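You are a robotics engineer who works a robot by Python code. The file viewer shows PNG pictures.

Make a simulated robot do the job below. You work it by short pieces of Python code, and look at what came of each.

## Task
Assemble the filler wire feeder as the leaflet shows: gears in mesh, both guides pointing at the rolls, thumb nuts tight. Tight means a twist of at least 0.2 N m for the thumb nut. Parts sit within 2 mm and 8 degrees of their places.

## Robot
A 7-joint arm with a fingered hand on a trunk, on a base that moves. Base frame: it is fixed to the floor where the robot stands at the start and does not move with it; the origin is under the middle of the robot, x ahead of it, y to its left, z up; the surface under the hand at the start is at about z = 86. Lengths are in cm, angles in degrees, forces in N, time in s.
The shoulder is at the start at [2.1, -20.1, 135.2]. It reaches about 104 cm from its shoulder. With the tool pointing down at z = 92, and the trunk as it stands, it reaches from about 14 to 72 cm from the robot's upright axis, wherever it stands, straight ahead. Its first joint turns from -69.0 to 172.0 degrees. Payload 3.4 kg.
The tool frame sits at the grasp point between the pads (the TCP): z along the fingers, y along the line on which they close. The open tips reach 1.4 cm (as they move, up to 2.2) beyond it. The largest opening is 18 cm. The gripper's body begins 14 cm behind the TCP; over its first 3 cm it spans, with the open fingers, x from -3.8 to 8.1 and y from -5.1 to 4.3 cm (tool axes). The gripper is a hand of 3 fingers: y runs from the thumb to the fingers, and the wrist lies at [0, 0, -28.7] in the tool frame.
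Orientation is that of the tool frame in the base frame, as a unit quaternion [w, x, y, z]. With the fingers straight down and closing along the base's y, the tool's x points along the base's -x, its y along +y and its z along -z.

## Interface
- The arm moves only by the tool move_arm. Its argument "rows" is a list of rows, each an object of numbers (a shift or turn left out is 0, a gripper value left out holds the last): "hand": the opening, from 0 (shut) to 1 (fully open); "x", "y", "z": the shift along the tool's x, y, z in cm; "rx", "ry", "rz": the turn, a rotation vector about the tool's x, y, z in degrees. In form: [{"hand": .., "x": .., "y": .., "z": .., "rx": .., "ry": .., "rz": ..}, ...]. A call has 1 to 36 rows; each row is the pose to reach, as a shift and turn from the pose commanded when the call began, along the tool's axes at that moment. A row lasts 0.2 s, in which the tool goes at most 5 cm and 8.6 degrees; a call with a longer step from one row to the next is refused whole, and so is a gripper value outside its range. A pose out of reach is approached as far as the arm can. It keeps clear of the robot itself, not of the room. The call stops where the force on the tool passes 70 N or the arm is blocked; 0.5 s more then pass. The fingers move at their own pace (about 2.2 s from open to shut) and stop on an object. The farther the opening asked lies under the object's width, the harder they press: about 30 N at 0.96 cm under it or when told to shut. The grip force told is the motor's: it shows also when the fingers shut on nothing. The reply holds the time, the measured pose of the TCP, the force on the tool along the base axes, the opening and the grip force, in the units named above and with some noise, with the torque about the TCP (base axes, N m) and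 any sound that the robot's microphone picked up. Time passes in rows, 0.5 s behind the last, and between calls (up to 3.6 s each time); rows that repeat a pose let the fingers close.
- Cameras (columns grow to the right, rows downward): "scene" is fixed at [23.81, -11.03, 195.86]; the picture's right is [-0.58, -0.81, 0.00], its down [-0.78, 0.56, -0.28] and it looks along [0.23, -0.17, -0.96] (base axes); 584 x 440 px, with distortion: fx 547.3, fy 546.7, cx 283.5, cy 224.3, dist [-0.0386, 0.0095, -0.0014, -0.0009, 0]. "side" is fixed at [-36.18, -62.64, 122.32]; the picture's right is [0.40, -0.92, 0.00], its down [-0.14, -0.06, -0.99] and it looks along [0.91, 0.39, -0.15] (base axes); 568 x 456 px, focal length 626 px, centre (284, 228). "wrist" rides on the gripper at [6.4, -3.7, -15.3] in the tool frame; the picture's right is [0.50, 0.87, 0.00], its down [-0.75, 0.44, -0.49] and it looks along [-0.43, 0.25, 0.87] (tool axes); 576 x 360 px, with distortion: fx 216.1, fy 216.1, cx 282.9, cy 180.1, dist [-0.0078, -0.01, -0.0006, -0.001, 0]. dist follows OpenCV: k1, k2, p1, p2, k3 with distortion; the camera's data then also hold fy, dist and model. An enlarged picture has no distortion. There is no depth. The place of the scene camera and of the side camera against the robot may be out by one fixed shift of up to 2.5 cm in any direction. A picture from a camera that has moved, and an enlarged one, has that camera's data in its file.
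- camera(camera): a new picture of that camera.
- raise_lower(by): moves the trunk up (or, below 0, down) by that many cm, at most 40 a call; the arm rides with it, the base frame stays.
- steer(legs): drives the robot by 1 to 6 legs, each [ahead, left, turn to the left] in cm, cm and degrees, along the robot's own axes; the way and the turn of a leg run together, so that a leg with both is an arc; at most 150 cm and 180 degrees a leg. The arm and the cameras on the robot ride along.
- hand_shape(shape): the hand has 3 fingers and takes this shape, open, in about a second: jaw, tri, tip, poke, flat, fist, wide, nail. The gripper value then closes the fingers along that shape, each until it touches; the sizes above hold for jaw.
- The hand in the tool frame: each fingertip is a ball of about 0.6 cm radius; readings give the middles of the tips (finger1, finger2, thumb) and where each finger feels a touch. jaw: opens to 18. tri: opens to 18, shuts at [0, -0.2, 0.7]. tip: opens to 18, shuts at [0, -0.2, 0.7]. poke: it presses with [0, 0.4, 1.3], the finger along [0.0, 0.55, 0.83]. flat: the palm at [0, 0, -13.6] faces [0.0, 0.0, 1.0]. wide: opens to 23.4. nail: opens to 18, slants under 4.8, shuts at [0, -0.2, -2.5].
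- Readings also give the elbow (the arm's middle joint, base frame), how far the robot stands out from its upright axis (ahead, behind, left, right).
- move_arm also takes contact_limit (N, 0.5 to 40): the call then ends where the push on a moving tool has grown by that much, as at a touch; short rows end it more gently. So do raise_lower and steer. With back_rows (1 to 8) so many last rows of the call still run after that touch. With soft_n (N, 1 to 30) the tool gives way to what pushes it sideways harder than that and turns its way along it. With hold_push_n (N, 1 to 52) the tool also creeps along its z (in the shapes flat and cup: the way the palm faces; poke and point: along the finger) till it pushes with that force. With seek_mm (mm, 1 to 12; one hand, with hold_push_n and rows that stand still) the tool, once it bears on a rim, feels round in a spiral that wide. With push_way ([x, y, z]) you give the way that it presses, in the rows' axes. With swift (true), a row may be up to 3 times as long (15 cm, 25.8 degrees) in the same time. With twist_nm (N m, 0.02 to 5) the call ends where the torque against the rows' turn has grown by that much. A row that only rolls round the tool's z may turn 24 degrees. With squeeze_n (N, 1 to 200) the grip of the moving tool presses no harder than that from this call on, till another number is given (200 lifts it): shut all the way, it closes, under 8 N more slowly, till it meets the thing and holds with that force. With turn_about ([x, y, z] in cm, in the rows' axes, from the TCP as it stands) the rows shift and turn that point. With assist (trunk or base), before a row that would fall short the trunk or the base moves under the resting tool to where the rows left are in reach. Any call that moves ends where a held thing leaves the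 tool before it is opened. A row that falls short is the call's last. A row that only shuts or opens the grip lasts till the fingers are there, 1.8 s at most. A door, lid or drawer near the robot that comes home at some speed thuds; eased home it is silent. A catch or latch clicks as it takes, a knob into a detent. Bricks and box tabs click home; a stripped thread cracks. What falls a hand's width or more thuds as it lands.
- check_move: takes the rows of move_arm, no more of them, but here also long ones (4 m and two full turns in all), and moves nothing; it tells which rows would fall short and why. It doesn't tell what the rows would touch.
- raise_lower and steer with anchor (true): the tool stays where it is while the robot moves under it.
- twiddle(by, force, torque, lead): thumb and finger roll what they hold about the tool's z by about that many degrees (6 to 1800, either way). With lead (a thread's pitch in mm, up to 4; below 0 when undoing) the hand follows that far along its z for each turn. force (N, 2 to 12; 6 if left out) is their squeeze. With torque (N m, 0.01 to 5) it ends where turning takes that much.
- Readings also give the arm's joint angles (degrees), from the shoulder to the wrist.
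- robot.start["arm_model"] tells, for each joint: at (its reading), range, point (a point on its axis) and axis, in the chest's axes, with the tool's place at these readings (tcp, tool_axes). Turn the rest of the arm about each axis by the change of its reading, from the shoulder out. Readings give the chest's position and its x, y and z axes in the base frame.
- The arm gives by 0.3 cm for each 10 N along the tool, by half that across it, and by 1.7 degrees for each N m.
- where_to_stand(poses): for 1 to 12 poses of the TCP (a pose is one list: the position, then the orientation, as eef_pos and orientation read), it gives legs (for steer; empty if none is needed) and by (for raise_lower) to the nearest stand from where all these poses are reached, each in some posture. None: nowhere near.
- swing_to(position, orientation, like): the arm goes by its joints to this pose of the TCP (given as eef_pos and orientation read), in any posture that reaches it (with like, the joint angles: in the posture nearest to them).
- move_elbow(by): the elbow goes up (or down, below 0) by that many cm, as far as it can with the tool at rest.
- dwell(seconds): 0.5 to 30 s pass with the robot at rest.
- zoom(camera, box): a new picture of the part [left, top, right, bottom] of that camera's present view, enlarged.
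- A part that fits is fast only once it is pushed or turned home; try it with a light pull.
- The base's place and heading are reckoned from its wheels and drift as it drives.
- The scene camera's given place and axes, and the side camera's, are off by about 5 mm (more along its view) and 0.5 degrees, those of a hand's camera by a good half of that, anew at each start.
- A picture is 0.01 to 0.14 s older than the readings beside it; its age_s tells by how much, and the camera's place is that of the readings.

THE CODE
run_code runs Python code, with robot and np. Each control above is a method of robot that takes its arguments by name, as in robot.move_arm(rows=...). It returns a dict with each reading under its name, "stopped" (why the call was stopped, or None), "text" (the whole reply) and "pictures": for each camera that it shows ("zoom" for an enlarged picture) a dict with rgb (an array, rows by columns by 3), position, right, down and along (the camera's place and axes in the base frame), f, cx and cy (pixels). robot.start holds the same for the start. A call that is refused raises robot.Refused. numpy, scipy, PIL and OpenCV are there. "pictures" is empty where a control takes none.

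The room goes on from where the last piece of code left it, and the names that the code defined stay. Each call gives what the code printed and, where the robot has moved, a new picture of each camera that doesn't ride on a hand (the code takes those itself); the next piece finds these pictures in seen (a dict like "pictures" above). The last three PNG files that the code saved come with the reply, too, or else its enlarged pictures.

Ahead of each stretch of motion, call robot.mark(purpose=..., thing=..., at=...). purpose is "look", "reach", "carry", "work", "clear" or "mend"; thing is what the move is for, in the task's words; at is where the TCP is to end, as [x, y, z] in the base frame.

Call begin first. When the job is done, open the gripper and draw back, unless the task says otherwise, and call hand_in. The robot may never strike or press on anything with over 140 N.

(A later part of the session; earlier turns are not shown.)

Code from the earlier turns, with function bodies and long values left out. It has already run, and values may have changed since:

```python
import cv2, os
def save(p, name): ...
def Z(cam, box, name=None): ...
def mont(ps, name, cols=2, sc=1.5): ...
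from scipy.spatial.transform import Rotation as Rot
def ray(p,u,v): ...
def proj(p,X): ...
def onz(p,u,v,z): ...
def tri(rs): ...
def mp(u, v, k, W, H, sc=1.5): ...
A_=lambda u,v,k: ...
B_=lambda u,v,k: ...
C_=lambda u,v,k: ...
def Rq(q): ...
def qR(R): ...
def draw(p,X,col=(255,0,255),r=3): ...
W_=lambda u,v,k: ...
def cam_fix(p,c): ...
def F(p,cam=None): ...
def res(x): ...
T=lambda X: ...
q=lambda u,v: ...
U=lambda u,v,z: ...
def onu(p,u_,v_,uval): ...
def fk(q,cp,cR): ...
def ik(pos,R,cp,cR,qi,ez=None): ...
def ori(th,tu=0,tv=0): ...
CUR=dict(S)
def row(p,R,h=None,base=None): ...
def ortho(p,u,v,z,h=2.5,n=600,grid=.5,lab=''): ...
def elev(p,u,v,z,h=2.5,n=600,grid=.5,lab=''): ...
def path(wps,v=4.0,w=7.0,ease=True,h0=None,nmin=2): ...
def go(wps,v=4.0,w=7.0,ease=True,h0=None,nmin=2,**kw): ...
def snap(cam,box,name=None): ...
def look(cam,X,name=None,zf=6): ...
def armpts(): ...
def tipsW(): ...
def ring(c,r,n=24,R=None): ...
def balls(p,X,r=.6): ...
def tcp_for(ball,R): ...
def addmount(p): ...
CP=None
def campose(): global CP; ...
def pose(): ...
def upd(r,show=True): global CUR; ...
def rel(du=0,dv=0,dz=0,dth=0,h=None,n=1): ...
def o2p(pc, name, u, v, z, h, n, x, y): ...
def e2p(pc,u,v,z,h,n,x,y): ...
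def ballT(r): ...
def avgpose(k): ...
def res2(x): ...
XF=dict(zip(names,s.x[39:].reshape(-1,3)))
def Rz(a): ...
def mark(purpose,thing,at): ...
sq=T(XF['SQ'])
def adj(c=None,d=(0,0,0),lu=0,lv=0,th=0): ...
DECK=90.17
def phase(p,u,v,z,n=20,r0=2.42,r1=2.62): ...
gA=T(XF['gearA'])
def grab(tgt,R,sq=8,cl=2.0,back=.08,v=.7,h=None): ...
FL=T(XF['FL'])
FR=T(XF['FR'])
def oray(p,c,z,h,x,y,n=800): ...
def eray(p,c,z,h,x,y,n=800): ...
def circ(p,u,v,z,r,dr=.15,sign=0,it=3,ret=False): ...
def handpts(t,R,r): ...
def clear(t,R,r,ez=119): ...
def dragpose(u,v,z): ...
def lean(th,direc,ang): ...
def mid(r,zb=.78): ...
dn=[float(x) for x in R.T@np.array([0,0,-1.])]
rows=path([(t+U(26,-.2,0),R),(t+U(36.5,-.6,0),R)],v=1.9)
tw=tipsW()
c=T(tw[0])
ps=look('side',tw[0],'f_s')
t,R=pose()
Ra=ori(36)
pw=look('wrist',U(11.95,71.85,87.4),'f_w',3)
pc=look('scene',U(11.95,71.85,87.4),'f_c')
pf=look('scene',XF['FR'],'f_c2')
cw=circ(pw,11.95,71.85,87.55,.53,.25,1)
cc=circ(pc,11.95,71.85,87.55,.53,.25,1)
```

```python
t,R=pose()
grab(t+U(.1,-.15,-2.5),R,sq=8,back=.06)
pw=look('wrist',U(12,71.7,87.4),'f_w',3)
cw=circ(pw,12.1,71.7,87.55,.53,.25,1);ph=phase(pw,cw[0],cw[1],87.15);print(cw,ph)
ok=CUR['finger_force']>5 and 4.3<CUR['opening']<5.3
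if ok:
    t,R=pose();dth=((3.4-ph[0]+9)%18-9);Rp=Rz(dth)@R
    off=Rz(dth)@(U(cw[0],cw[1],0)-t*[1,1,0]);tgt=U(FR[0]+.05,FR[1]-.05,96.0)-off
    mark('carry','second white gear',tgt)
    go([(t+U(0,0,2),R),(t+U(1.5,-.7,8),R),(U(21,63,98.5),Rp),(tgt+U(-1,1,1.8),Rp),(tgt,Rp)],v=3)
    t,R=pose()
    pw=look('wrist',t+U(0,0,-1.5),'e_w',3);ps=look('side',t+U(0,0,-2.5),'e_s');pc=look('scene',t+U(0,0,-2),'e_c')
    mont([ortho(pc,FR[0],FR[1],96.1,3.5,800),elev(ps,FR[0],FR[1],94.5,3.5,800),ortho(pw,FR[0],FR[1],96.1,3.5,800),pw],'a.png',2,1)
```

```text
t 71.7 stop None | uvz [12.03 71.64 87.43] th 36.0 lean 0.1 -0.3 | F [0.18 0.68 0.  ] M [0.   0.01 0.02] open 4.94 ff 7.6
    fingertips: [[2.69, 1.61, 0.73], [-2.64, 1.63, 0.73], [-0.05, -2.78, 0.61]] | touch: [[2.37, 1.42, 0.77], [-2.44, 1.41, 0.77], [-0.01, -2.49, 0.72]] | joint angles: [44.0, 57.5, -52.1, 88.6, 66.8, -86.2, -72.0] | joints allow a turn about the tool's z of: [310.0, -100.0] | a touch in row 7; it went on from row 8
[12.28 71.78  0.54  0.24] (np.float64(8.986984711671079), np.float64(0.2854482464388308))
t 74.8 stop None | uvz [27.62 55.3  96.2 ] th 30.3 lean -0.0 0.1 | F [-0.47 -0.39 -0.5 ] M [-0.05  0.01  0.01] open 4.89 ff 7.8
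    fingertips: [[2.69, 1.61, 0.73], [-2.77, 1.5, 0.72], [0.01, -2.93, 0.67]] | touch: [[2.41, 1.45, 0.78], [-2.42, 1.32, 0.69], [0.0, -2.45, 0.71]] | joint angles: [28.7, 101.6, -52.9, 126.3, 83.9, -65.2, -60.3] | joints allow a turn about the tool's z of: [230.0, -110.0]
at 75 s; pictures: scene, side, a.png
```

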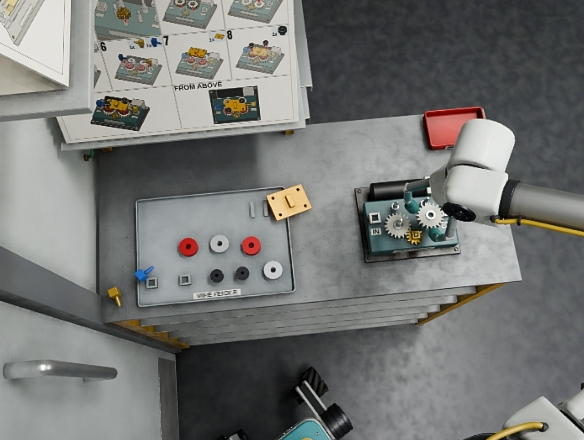

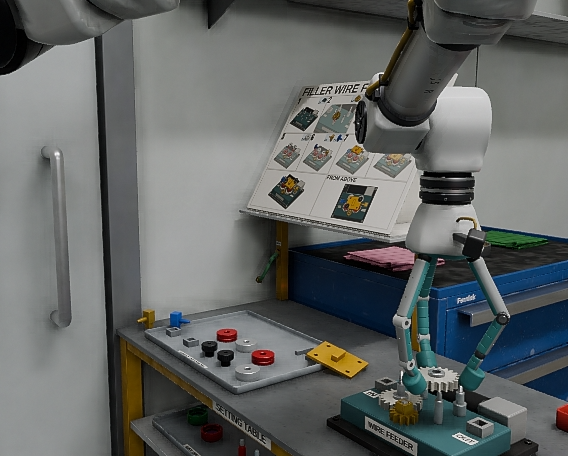

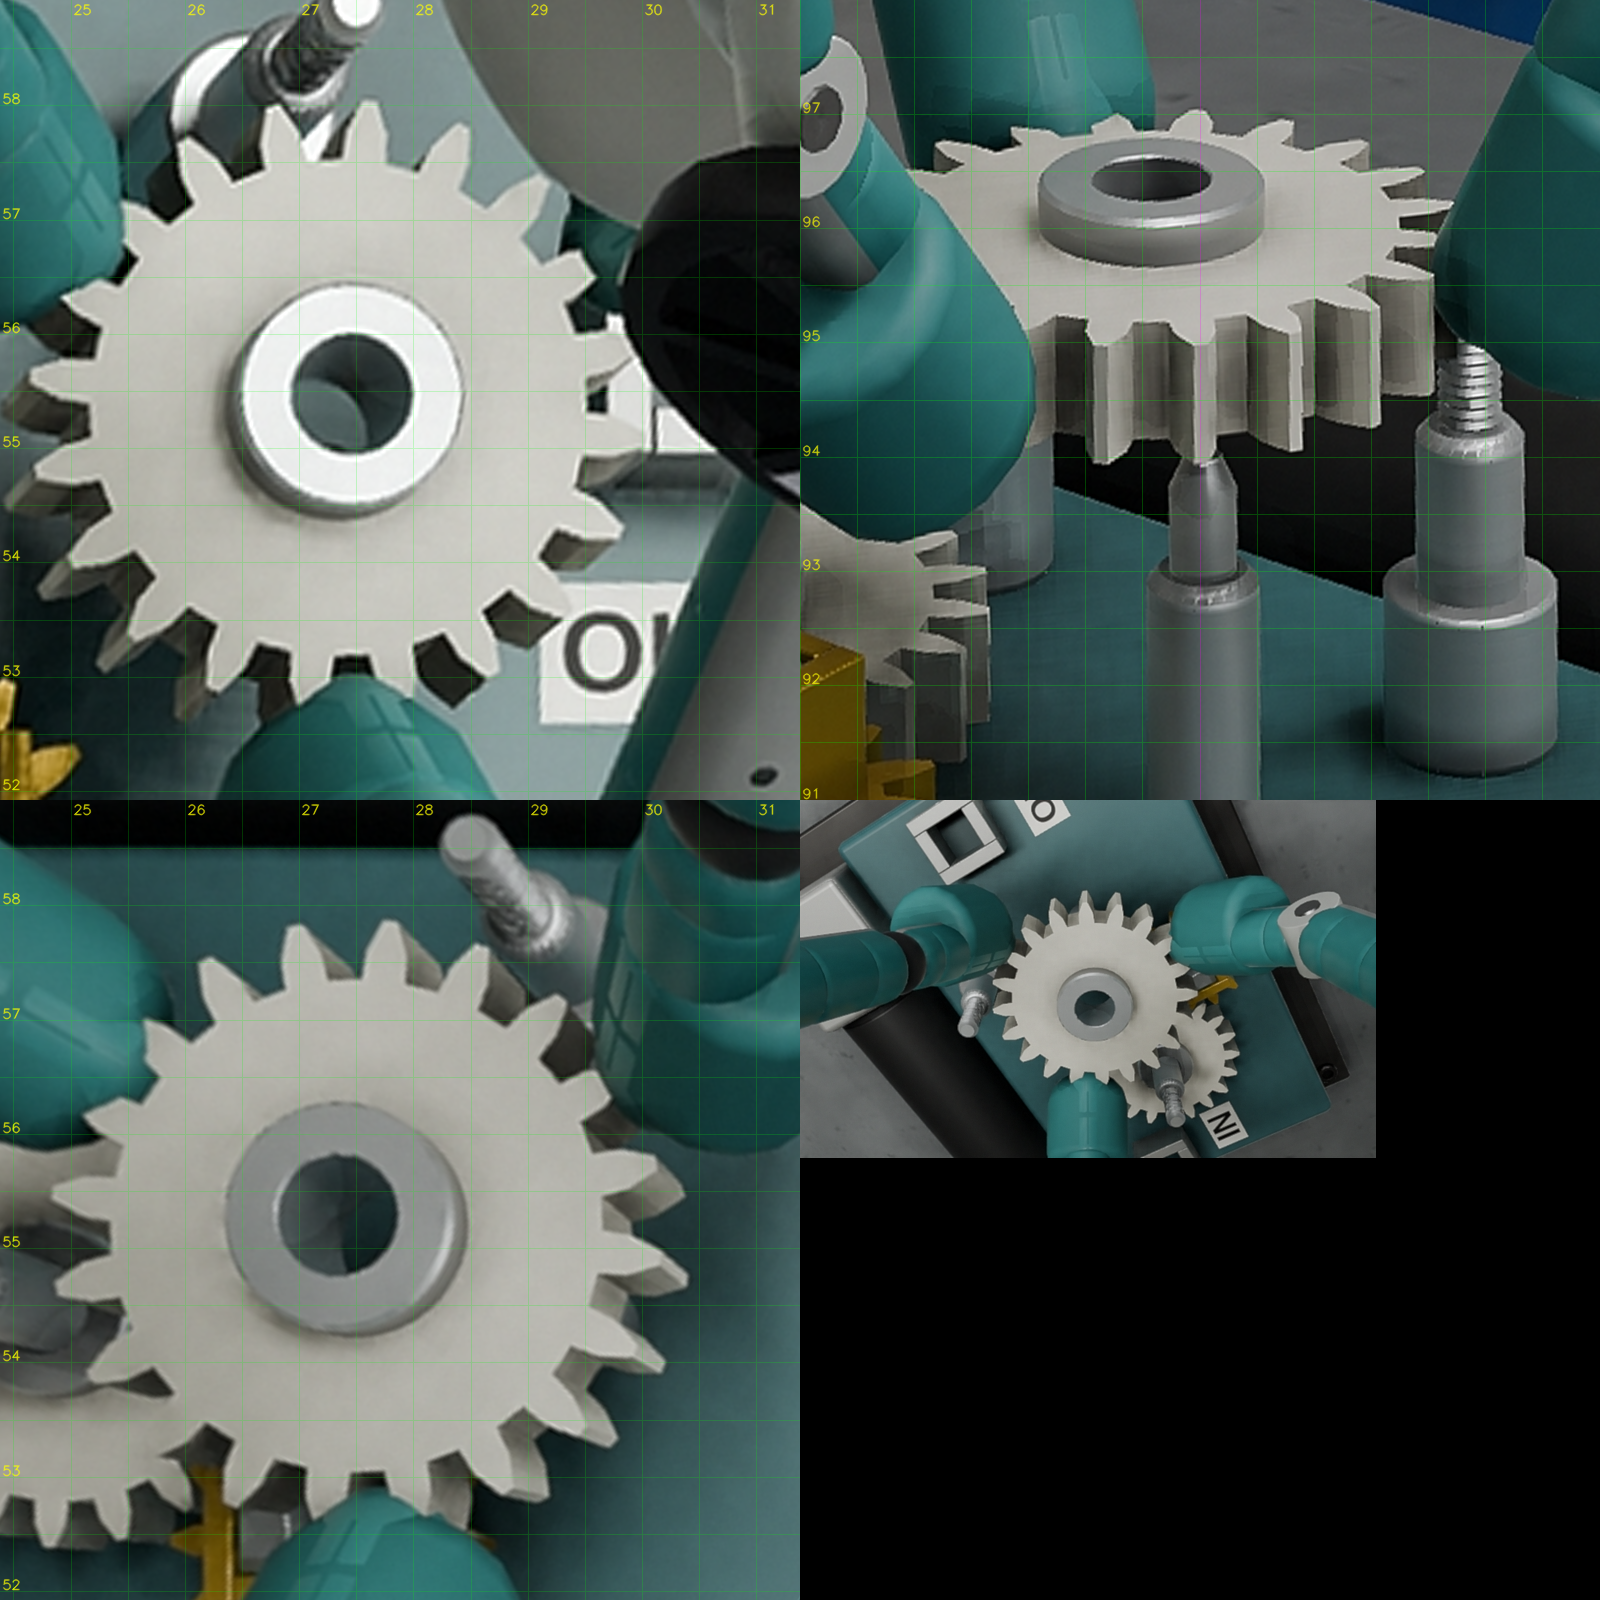

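```python
X,e=tri([oray(pc,FR,96.1,3.5,352,393),eray(ps,FR,94.5,3.5,1151,178)]);g=T(X);print(g,e,FR)
o,d=oray(pw,FR,96.1,3.5,338,1214);gw=T(o+d*(g[2]-o[2])/d[2]);print('wrist',gw)
p1=phase(pc,g[0],g[1],g[2]-.4);p2=phase(pw,gw[0],gw[1],g[2]-.4);print(p1,p2)
dth=(3.4-(p1[0]+p2[0])/2+9)%18-9;print(dth)
t1,R1=adj(g,(FR[0]+.015+.04-g[0],FR[1]+.015-.06-g[1],-.7),th=dth)
dz=(DECK+1.4+1.15)-(g[2]-.7)
mark('carry','second white gear',t1+U(0,0,dz-.6))
go([(t1,R1),(t1+U(0,0,dz),R1)],v=.45,w=3,contact_limit=5)
t,R=pose()
ps=look('side',t+U(0,0,-1),'e_s');pc=look('scene',t+U(0,0,-1),'e_c');pw=look('wrist',t+U(-1,-1,-1),'e_w',3)
zh=T(t)[2]+.13
cw=circ(pw,FR[0],FR[1],zh,1.0,.2,0);cc=circ(pc,FR[0],FR[1],zh,.97,.15,0);print(cw,cc,phase(pw,cw[0],cw[1],zh-.4),phase(pc,cc[0],cc[1],zh-.4))
mont([ortho(pc,27,54.5,zh-.4,4,800),elev(ps,FR[0],FR[1],92,3.5,800)],'a.png',2,1)
```

```text
[27.38 55.4  96.33] [0.02, 0.02] [27.88 55.43 94.03]
wrist [27.44 55.24 96.33]
(np.float64(12.409888257887097), np.float64(0.5636989978054988)) (np.float64(11.676104363740155), np.float64(0.7984028387573439))
-8.642996310813626
t 77.5 stop None | uvz [28.07 55.41 92.54] th 21.7 lean -0.0 -0.0 | F [-0.66  1.93 -0.1 ] M [0.04 0.   0.04] open 4.89 ff 8.5
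    fingertips: [[2.54, 1.54, 0.77], [-2.55, 1.5, 0.7], [0.01, -2.93, 0.67]] | touch: [[2.41, 1.3, 0.65], [-2.56, 1.27, 0.74], [0.02, -2.48, 0.75]] | joint angles: [26.4, 99.7, -55.8, 124.4, 79.9, -61.2, -51.2] | joints allow a turn about the tool's z of: [220.0, -120.0]
[27.95 55.35  1.04  0.59] [27.97 55.48  0.95  1.  ] (np.float64(4.33401790645642), np.float64(0.7307892153971363)) (np.float64(4.117956023145586), np.float64(0.8179666280203474))
at 78 s; pictures: scene, side, a.png
```

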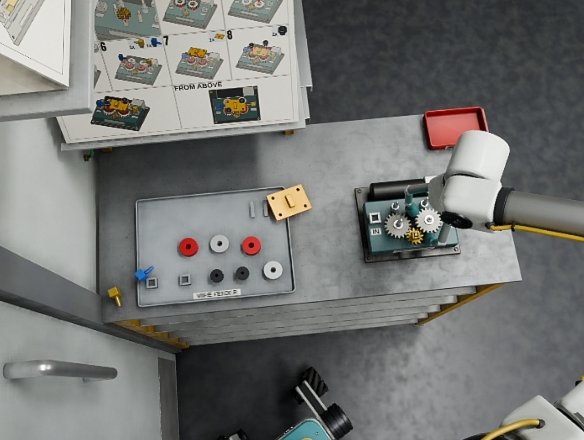

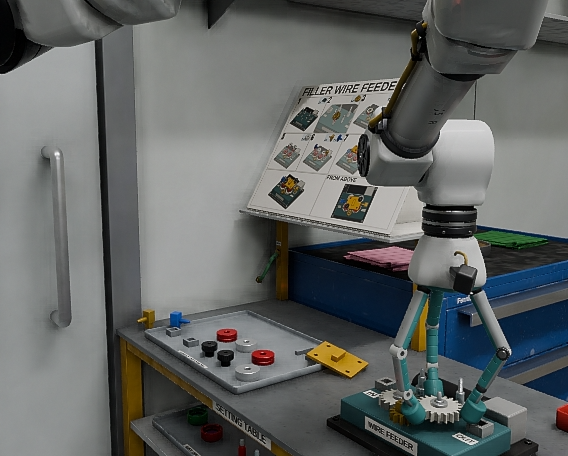

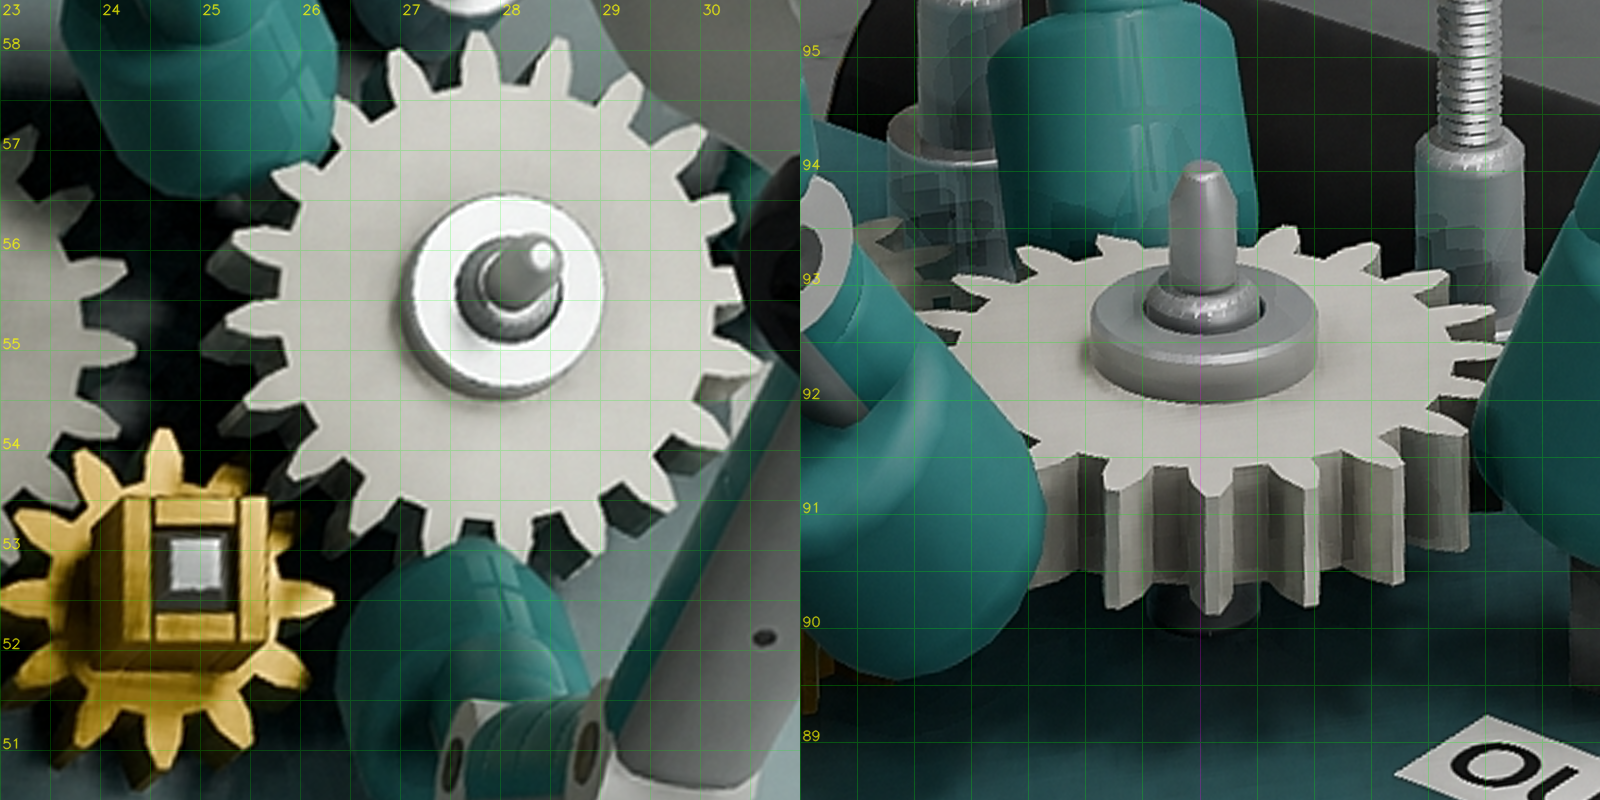

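```python
t1,R1=adj((FR[0],FR[1],92),(-.02,.02,-.05),th=-.8)
go([(t1,R1),(t1+U(0,0,-.75),R1)],v=.2,w=1,contact_limit=3.5)
t,R=pose()
ps=look('side',t+U(0,0,-1),'e_s');pc=look('scene',t+U(0,0,-1),'e_c');pw=look('wrist',t+U(-1,-1,-1),'e_w',3)
zh=T(t)[2]+.18
mont([ortho(pw,26.5,54.5,zh-.4,4,800),elev(ps,FR[0],FR[1],92,3.5,800)],'a.png',2,1)
```

```text
t 79.3 stop stopped in row 6: the force on the tool changed by as much as was asked; the commanded pose now lies on the row's line, as far along as the tool got | uvz [28.12 55.21 92.19] th 21.3 lean -0.0 0.2 | F [-2.46 -0.74  0.6 ] M [-0.02  0.01  0.01] open 4.83 ff 7.8
    fingertips: [[2.61, 1.28, 0.76], [-2.67, 1.59, 0.67], [-0.01, -2.81, 0.54]] | touch: [[2.21, 1.14, 0.75], [-2.66, 1.4, 0.72], [-0.15, -2.55, 0.69]] | joint angles: [26.1, 99.4, -56.1, 124.1, 79.6, -60.8, -50.6] | joints allow a turn about the tool's z of: [220.0, -120.0] | stopped in row 6: the force on the tool changed by as much as was asked; the commanded pose now lies on the row's line, as far along as the tool got
at 79 s; pictures: scene, side, a.png
```

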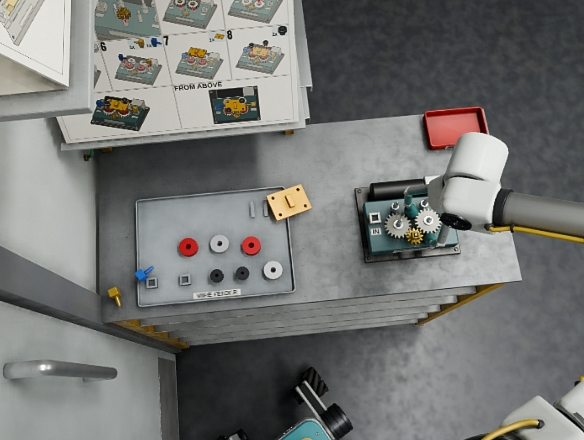

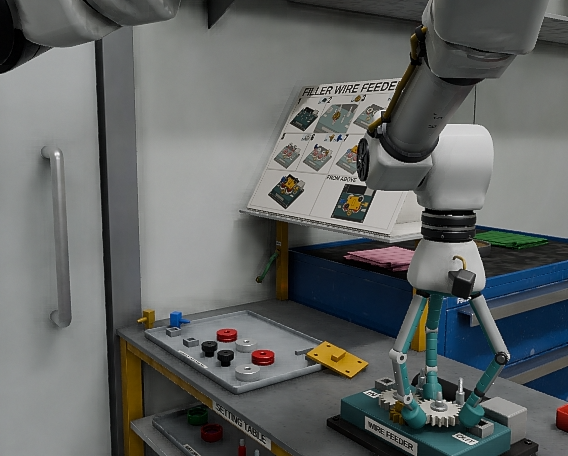

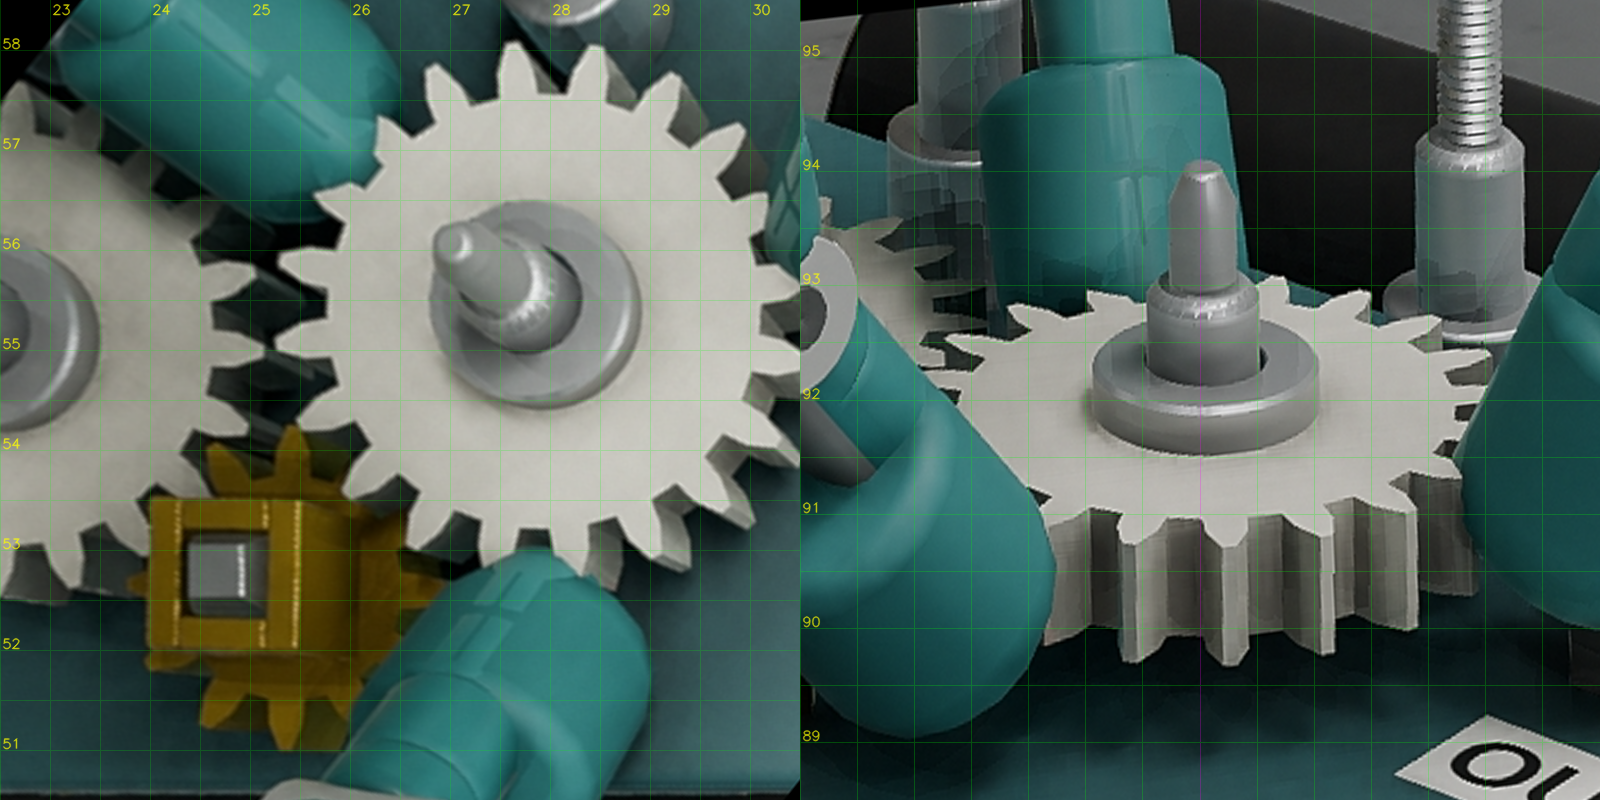

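```python
t,R=pose();mark('clear','second white gear',t+U(0,0,5))
upd(robot.move_arm(rows=rel(-.2,0,.15,h=.31)+rel(-.2,0,.5,h=.31)))
t,R=pose()
ps=look('side',t+U(0,0,-1),'e_s');pc=look('scene',t+U(-2,0,-1),'e_c');pw=look('wrist',t+U(-2,-1,-1),'e_w',3)
mont([ortho(pw,26.5,54.5,DECK+1,4,800),elev(ps,FR[0],FR[1],92,3.5,800)],'a.png',2,1)
```

```text
t 80.3 stop None | uvz [27.94 55.37 92.75] th 21.3 lean -0.0 0.0 | F [ 0.41 -0.11  0.1 ] M [-0.02 -0.01  0.02] open 5.42 ff 0.1
    fingertips: [[2.83, 1.45, 0.66], [-3.01, 1.69, 0.68], [-0.03, -3.2, 0.67]] | joint angles: [26.4, 99.5, -55.5, 124.4, 80.0, -61.6, -50.5] | joints allow a turn about the tool's z of: [220.0, -120.0]
at 80 s; pictures: scene, side, a.png
```

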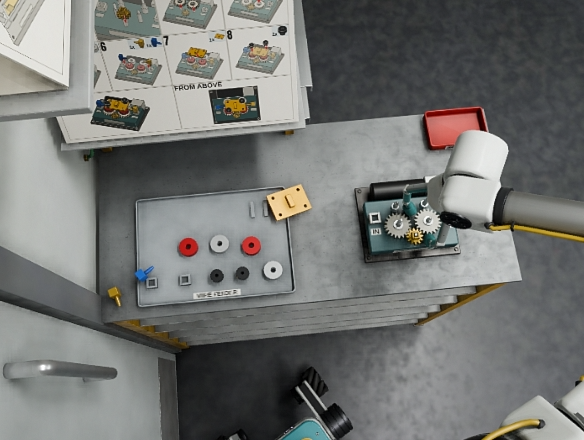

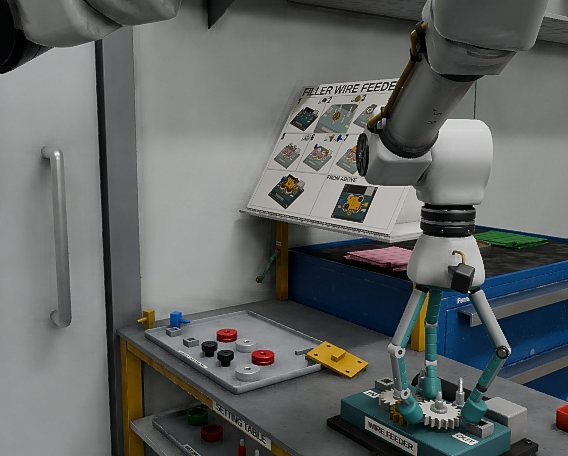

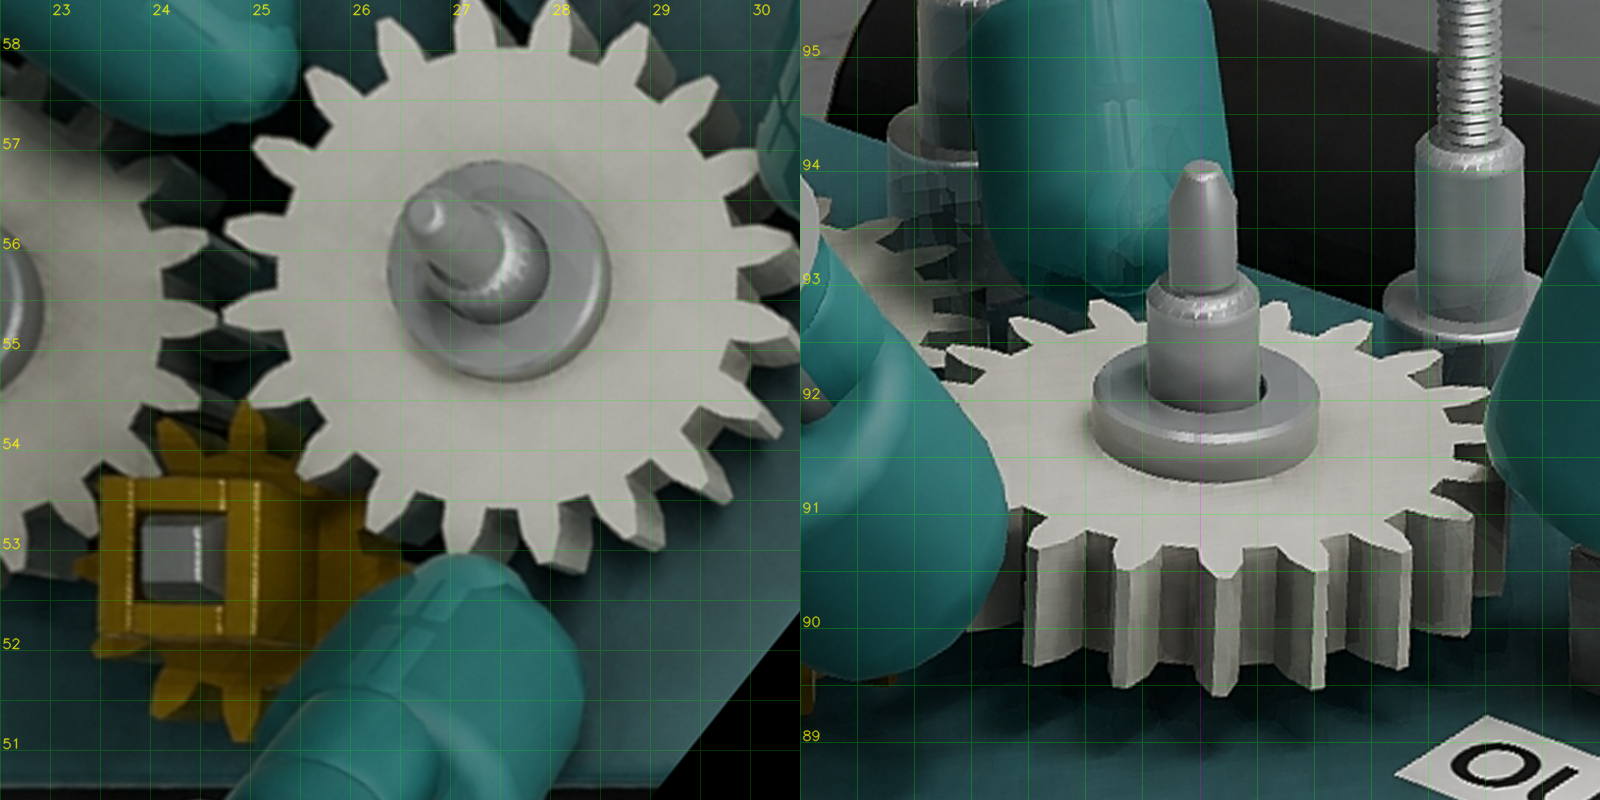

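```python
ps=look('side',t+U(0,0,-1),'e_s');a0=elev(ps,FR[0],FR[1],92,3.5,800)
t,R=pose();mark('work','second white gear',U(FR[0],FR[1],92.45))
go([(U(FR[0],FR[1],93.25),R,.30),(U(FR[0]+.03,FR[1]-.03,93.25),R,.15)],v=.6,ease=False)
t,R=pose()
go([(t+U(0,0,-.95),R)],v=.2,contact_limit=5)
t,R=pose()
ps=look('side',t+U(0,0,-1),'e_s');pc=look('scene',t+U(-2,0,-1),'e_c');pw=look('wrist',t+U(-2,-1,-1),'e_w',3)
mont([a0,elev(ps,FR[0],FR[1],92,3.5,800),ortho(pw,26.5,54.5,DECK+1,4,800),ortho(pc,26.5,54.5,DECK+1,4,800)],'a.png',2,1)
```

```text
t 82.2 stop None | uvz [28.05 55.17 93.22] th 21.3 lean 0.0 0.0 | F [-0.22 -0.82  0.5 ] M [-0.04  0.01  0.01] open 2.56 ff 0.0
    fingertips: [[1.59, 0.96, 0.7], [-1.65, 1.04, 0.7], [-0.01, -1.95, 0.61]] | joint angles: [26.6, 100.0, -55.2, 124.8, 80.6, -61.9, -50.6] | joints allow a turn about the tool's z of: [220.0, -120.0]
t 84.0 stop None | uvz [27.96 55.35 92.45] th 21.3 lean 0.1 -0.0 | F [-0.59 -0.58  3.1 ] M [0.01 0.05 0.  ] open 2.69 ff 0.0
    fingertips: [[1.75, 0.98, 0.71], [-1.65, 1.04, 0.7], [0.05, -2.02, 0.69]] | touch: [[1.63, 1.11, 1.5], [-1.66, 1.02, 1.4], -] | joint angles: [26.1, 99.3, -55.6, 124.2, 79.7, -61.2, -50.4] | joints allow a turn about the tool's z of: [220.0, -120.0]
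at 84 s; pictures: scene, side, a.png
```

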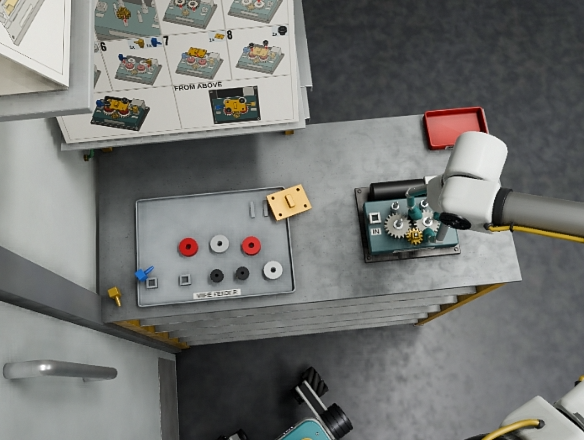

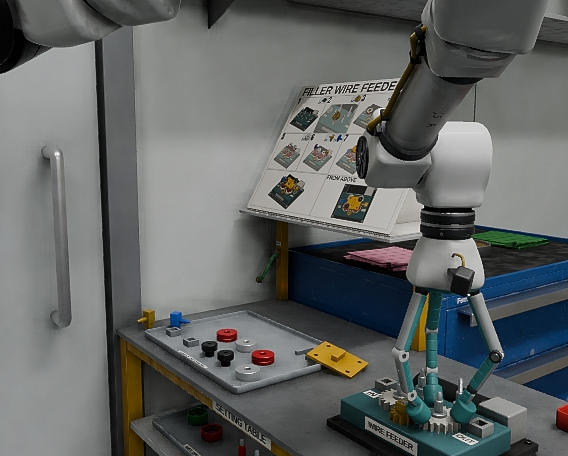

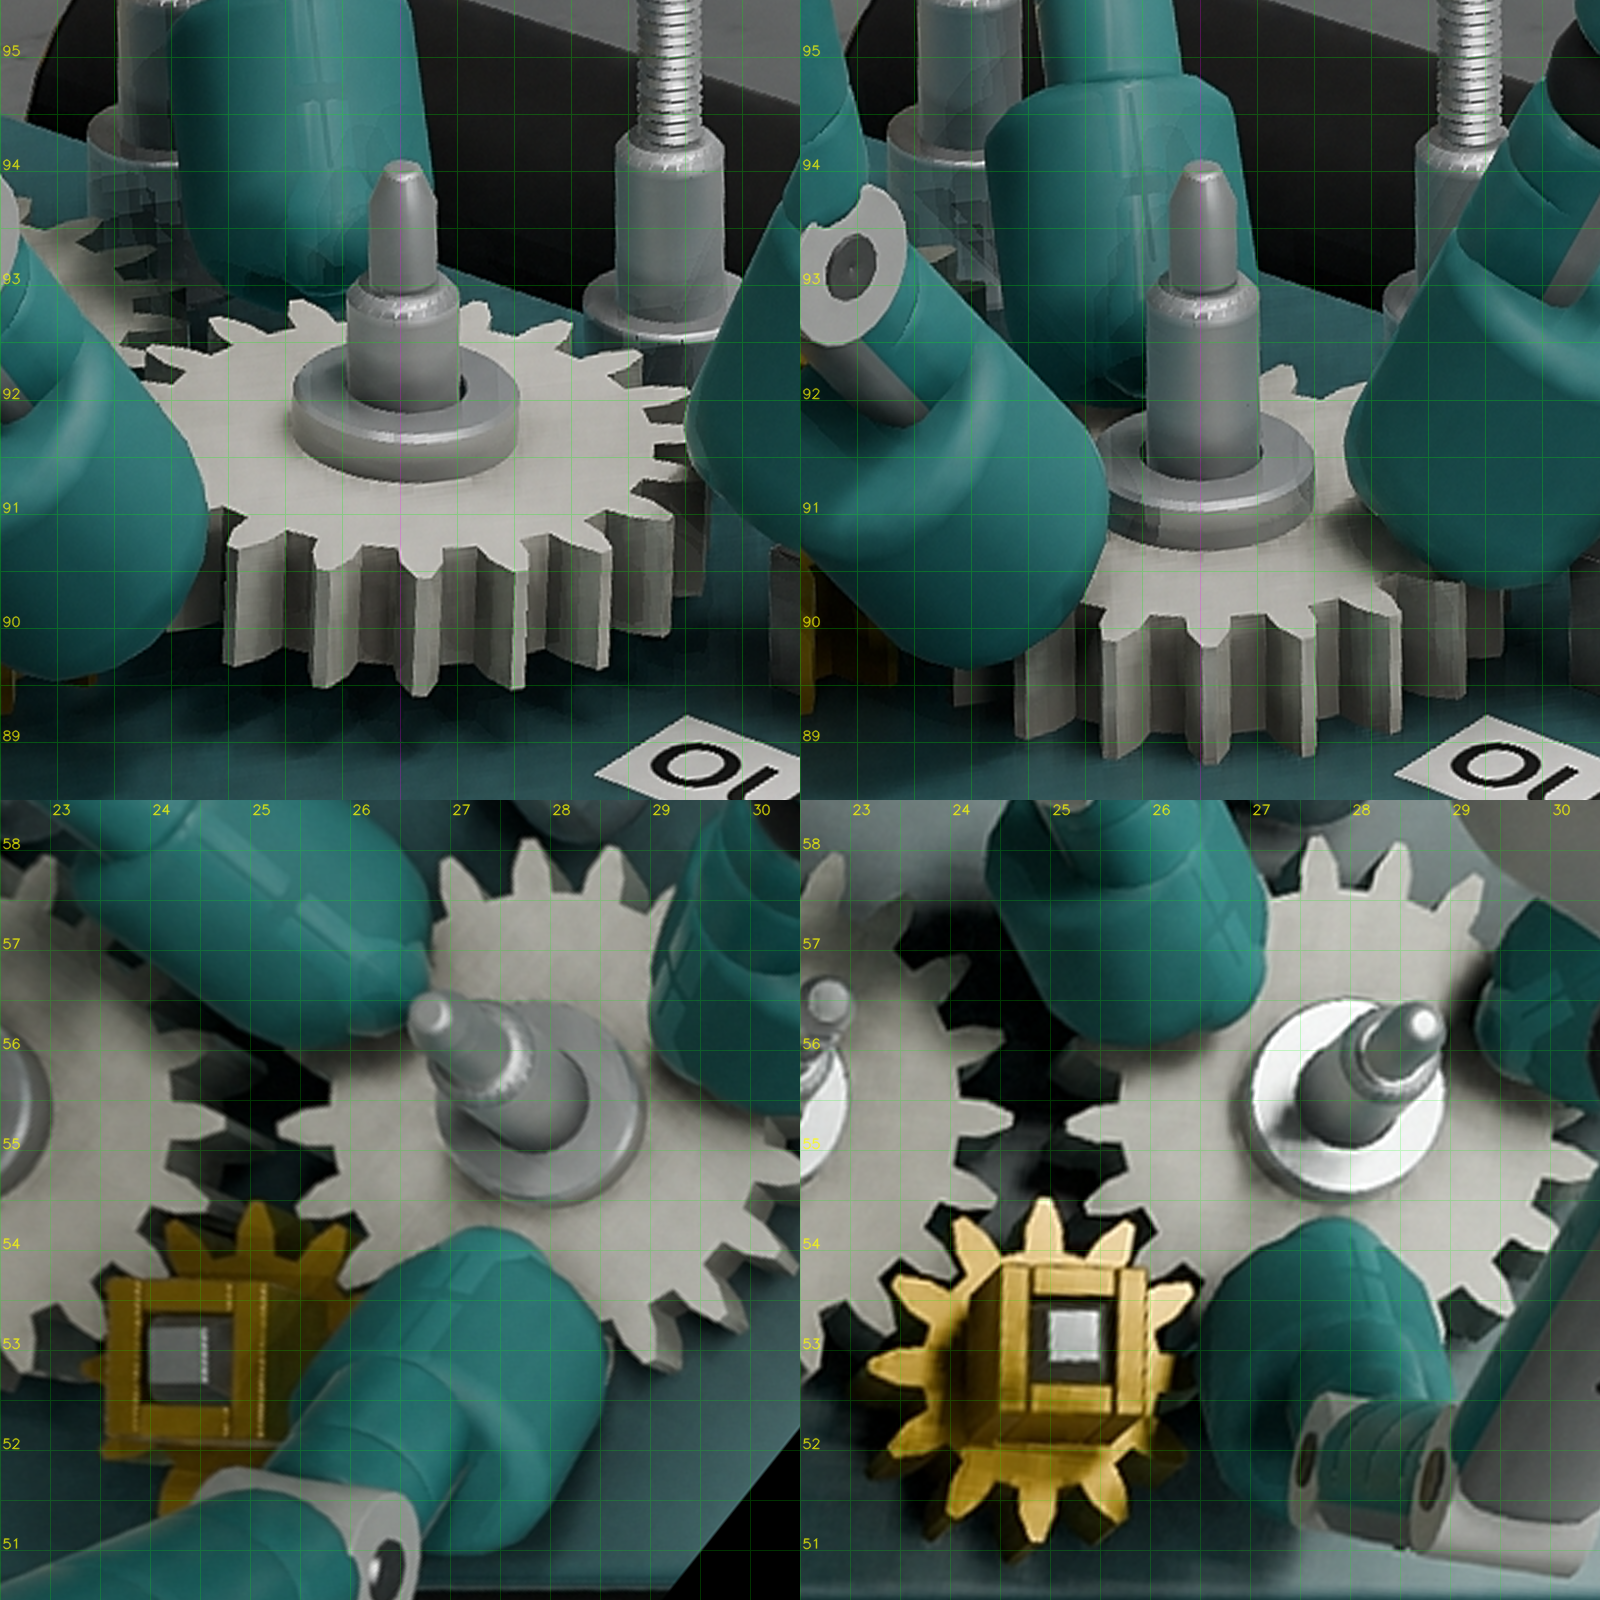

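```python
def pose(): 
    R=Rot.concatenate([Rot.from_matrix(CP[1]),Rot.from_matrix(Rq(CUR['orientation']))]).mean().as_matrix()
    return (CP[0]+np.array(CUR['eef_pos'],float))/2,R
def findc(p,u,v,z,r,search=.7,sign=0):
    h=r+search+.15;n=int(2*h/.02);im=ortho(p,u,v,z,h,n,0)['rgb'].astype(np.float32);im=cv2.GaussianBlur(im,(0,0),1.2)
    gx=cv2.Sobel(im,cv2.CV_32F,1,0);gy=cv2.Sobel(im,cv2.CV_32F,0,1);k=2*h/n
    a=np.linspace(0,2*np.pi,72,endpoint=False);m=int(search/k);c0=n//2;acc=np.zeros((2*m+1,2*m+1))
    for x in a:
        ox,oy=int(round(r/k*np.cos(x))),int(round(r/k*np.sin(x)));sl=(slice(c0+oy-m,c0+oy+m+1),slice(c0+ox-m,c0+ox+m+1))
        g=gx[sl]*np.cos(x)+gy[sl]*np.sin(x);g=np.linalg.norm(g,axis=2) if sign==0 else np.maximum(sign*g.sum(2),0)
        acc+=np.sqrt(g)
    j,i=np.unravel_index(acc.argmax(),acc.shape)
    return circ(p,u+(i-m)*k,v-(j-m)*k,z,r,.08,sign,2)
def ringdraw(p,c,r): 
    q=dict(p);im=np.asarray(p['rgb']).astype(np.uint8).copy()
    for x in proj(p,ring(U(*c),r,36)): cv2.circle(im,(int(x[0]*16),int(x[1]*16)),10,(0,255,255),-1,cv2.LINE_AA,4)
    q['rgb']=im;return q
def measure_round(c,z,r,rb=None,name='a.png'):
    X=U(c[0],c[1],z);ps=look('side',X-[0,0,1],'m_s');pc=look('scene',X,'m_c');pw=look('wrist',X,'m_w',3)
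    cc=findc(pc,c[0],c[1],z,rb or r);cw=findc(pw,c[0],c[1],z,rb or r);cs=findc(ps,cc[0],cc[1],z,rb or r,.8)
    rs=[(p['position'],(U(k[0],k[1],z)-p['position'])/np.linalg.norm(U(k[0],k[1],z)-p['position'])) for p,k in ((pc,cc),(ps,cs),(pw,cw))]
    G,e=tri(rs[:2]);g=T(G);o,d=rs[2];gw=T(o+d*(g[2]-o[2])/d[2])
    print('scene',cc,'side',cs,'wrist',cw,'\n-> centre',g,e,'wrist',gw)
    mont([ortho(ringdraw(pc,g,r),c[0],c[1],z,2.8,700),elev(ringdraw(ps,g,r),c[0],c[1],z-1.2,2.8,700),ortho(ringdraw(pw,gw,r),c[0],c[1],z,2.8,700)],name,3,.85)
    return g
def fetch(thing,c,zg,th,h,rise=6.0,zc=99,sq=8,hclear=None):
    t,R=pose();Rg=ori(th);tg=U(c[0],c[1],zg);mark('reach',thing,tg);h0=CUR['opening']/18
    m=(t+tg)/2;m[2]=zc
    go([(t+U(0,0,rise*.45),R,h0),(t+U(-1.2,0,rise),R,h0),(m,Rg,h),(tg+U(1.5,0,6.5),Rg,h),(tg+U(0,0,2.5),Rg,h),(tg,Rg,h)],v=3.5)
    return upd(robot.move_arm(rows=[{'hand':0.0}],squeeze_n=sq))
def bring(thing,c,z,Rp=None,zc=99.5,off=0):
    t,R=pose();Rp=R if Rp is None else Rp;tg=U(c[0],c[1],z)+off;mark('carry',thing,tg);m=(t+tg)/2;m[2]=zc
    Rm=Rot.concatenate([Rot.from_matrix(R),Rot.from_matrix(Rp)]).mean().as_matrix()
    return go([(t+U(0,0,2),R),(t+U(1.8,0,6.5),R),(m,Rm),(tg+U(-2.5,0,max(2.0,98-z)),Rp),(tg,Rp)],v=3.5)
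fetch('red roll',T(XF['red2']),88.03,30,.27,rise=4.5)
g0=findc(look('wrist',XF['red2'],'m_w',3),-7.92,55.1,87.94,.6);print(g0)
if CUR['finger_force']>4 and 3.2<CUR['opening']<4.1:
    t,R=pose();off=(t-U(g0[0],g0[1],0))*[1,1,0] if g0[3]>.6 else 0
    bring('red roll',FR,95.95,off=off)
    g=measure_round(FR,T(pose()[0])[2]-.08,1.86,.6)
```

```text
t 87.6 stop None | uvz [-7.84 55.2  87.83] th 29.6 lean -0.2 0.0 | F [-0.38 -0.34  1.4 ] M [0.02 0.02 0.03] open 4.71 ff 0.1
    fingertips: [[2.55, 1.56, 0.75], [-2.67, 1.45, 0.69], [0.0, -2.96, 0.7]] | touch: [[2.55, 1.62, 1.46], [-2.57, 1.5, 1.57], -] | joint angles: [42.3, 42.8, -57.5, 110.3, 57.2, -97.6, -34.1] | joints allow a turn about the tool's z of: [220.0, -140.0]
t 89.0 stop None | uvz [-7.84 55.17 87.81] th 29.6 lean -0.0 -0.0 | F [-0.8  -0.81  2.  ] M [-0.03  0.02  0.01] open 3.2 ff 7.8
    mean force: [0.28, 0.41, 2.51] | fingertips: [[2.02, 1.21, 0.79], [-2.0, 1.09, 0.69], [0.06, -1.98, 0.68]] | touch: [[1.75, 1.14, 0.8], [-1.65, 1.16, 0.84], [0.11, -1.64, 0.58]] | joint angles: [42.2, 42.8, -57.5, 110.3, 57.2, -97.5, -34.1] | joints allow a turn about the tool's z of: [220.0, -140.0]
[-8.02 54.95  0.61  0.69]
at 89 s; pictures: scene, side, 332_zoom.png
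```

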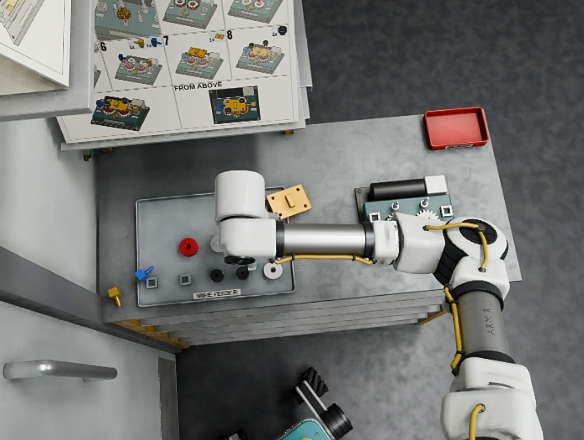

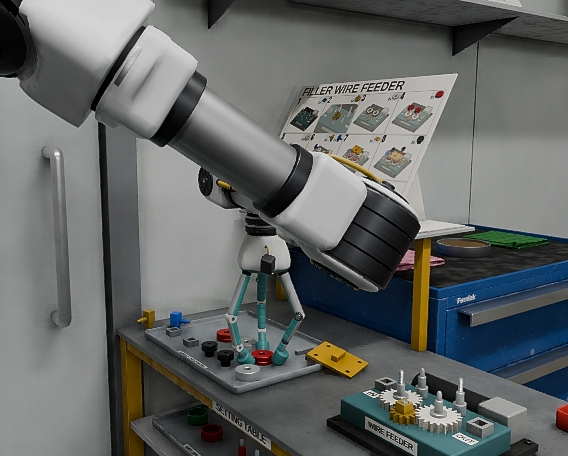

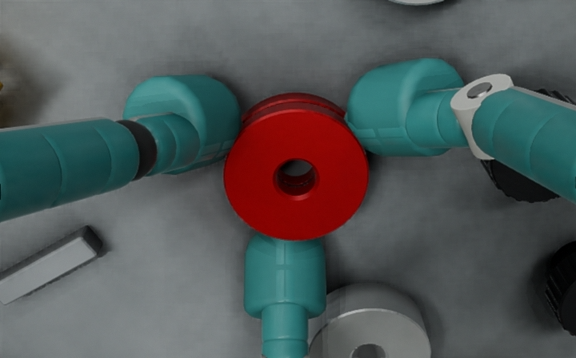

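```python
armpts()
t,R=pose();off=(t-U(g0[0],g0[1],0))*[1,1,0]
bring('red roll',FR,95.8,off=off);armpts()
g=measure_round(FR,T(pose()[0])[2]+.13,1.86,.6)
```

```text
elbow [ 26.11  42.53 114.05] wrist [ -8.51  54.6  116.75] cap [ -9.21  45.63 116.72] chest [0.38, -0.51, 135.13]
t 92.6 stop None | uvz [28.07 55.95 95.85] th 29.6 lean -0.1 -0.1 | F [0.42 0.47 0.  ] M [ 0.01 -0.04 -0.03] open 3.2 ff 8.1
    fingertips: [[2.07, 1.29, 0.72], [-2.0, 1.23, 0.75], [0.01, -1.92, 0.72]] | touch: [[1.76, 1.07, 0.65], [-1.61, 1.13, 0.72], [0.13, -1.66, 0.7]] | joint angles: [25.6, 101.8, -50.7, 125.1, 84.0, -63.8, -60.2] | joints allow a turn about the tool's z of: [230.0, -110.0]
elbow [ 49.57  30.68 140.91] wrist [ 27.41  55.4  124.9 ] cap [ 22.82  47.66 124.83] chest [0.21, -0.87, 135.08]
scene [27.74 55.84  0.61  0.93] side [27.85 55.7   0.61  0.77] wrist [27.88 55.66  0.58  0.67] 
-> centre [27.75 55.85 95.92] [0.01, 0.01] wrist [27.86 55.68 95.92]
at 93 s; pictures: scene, side, a.png
```

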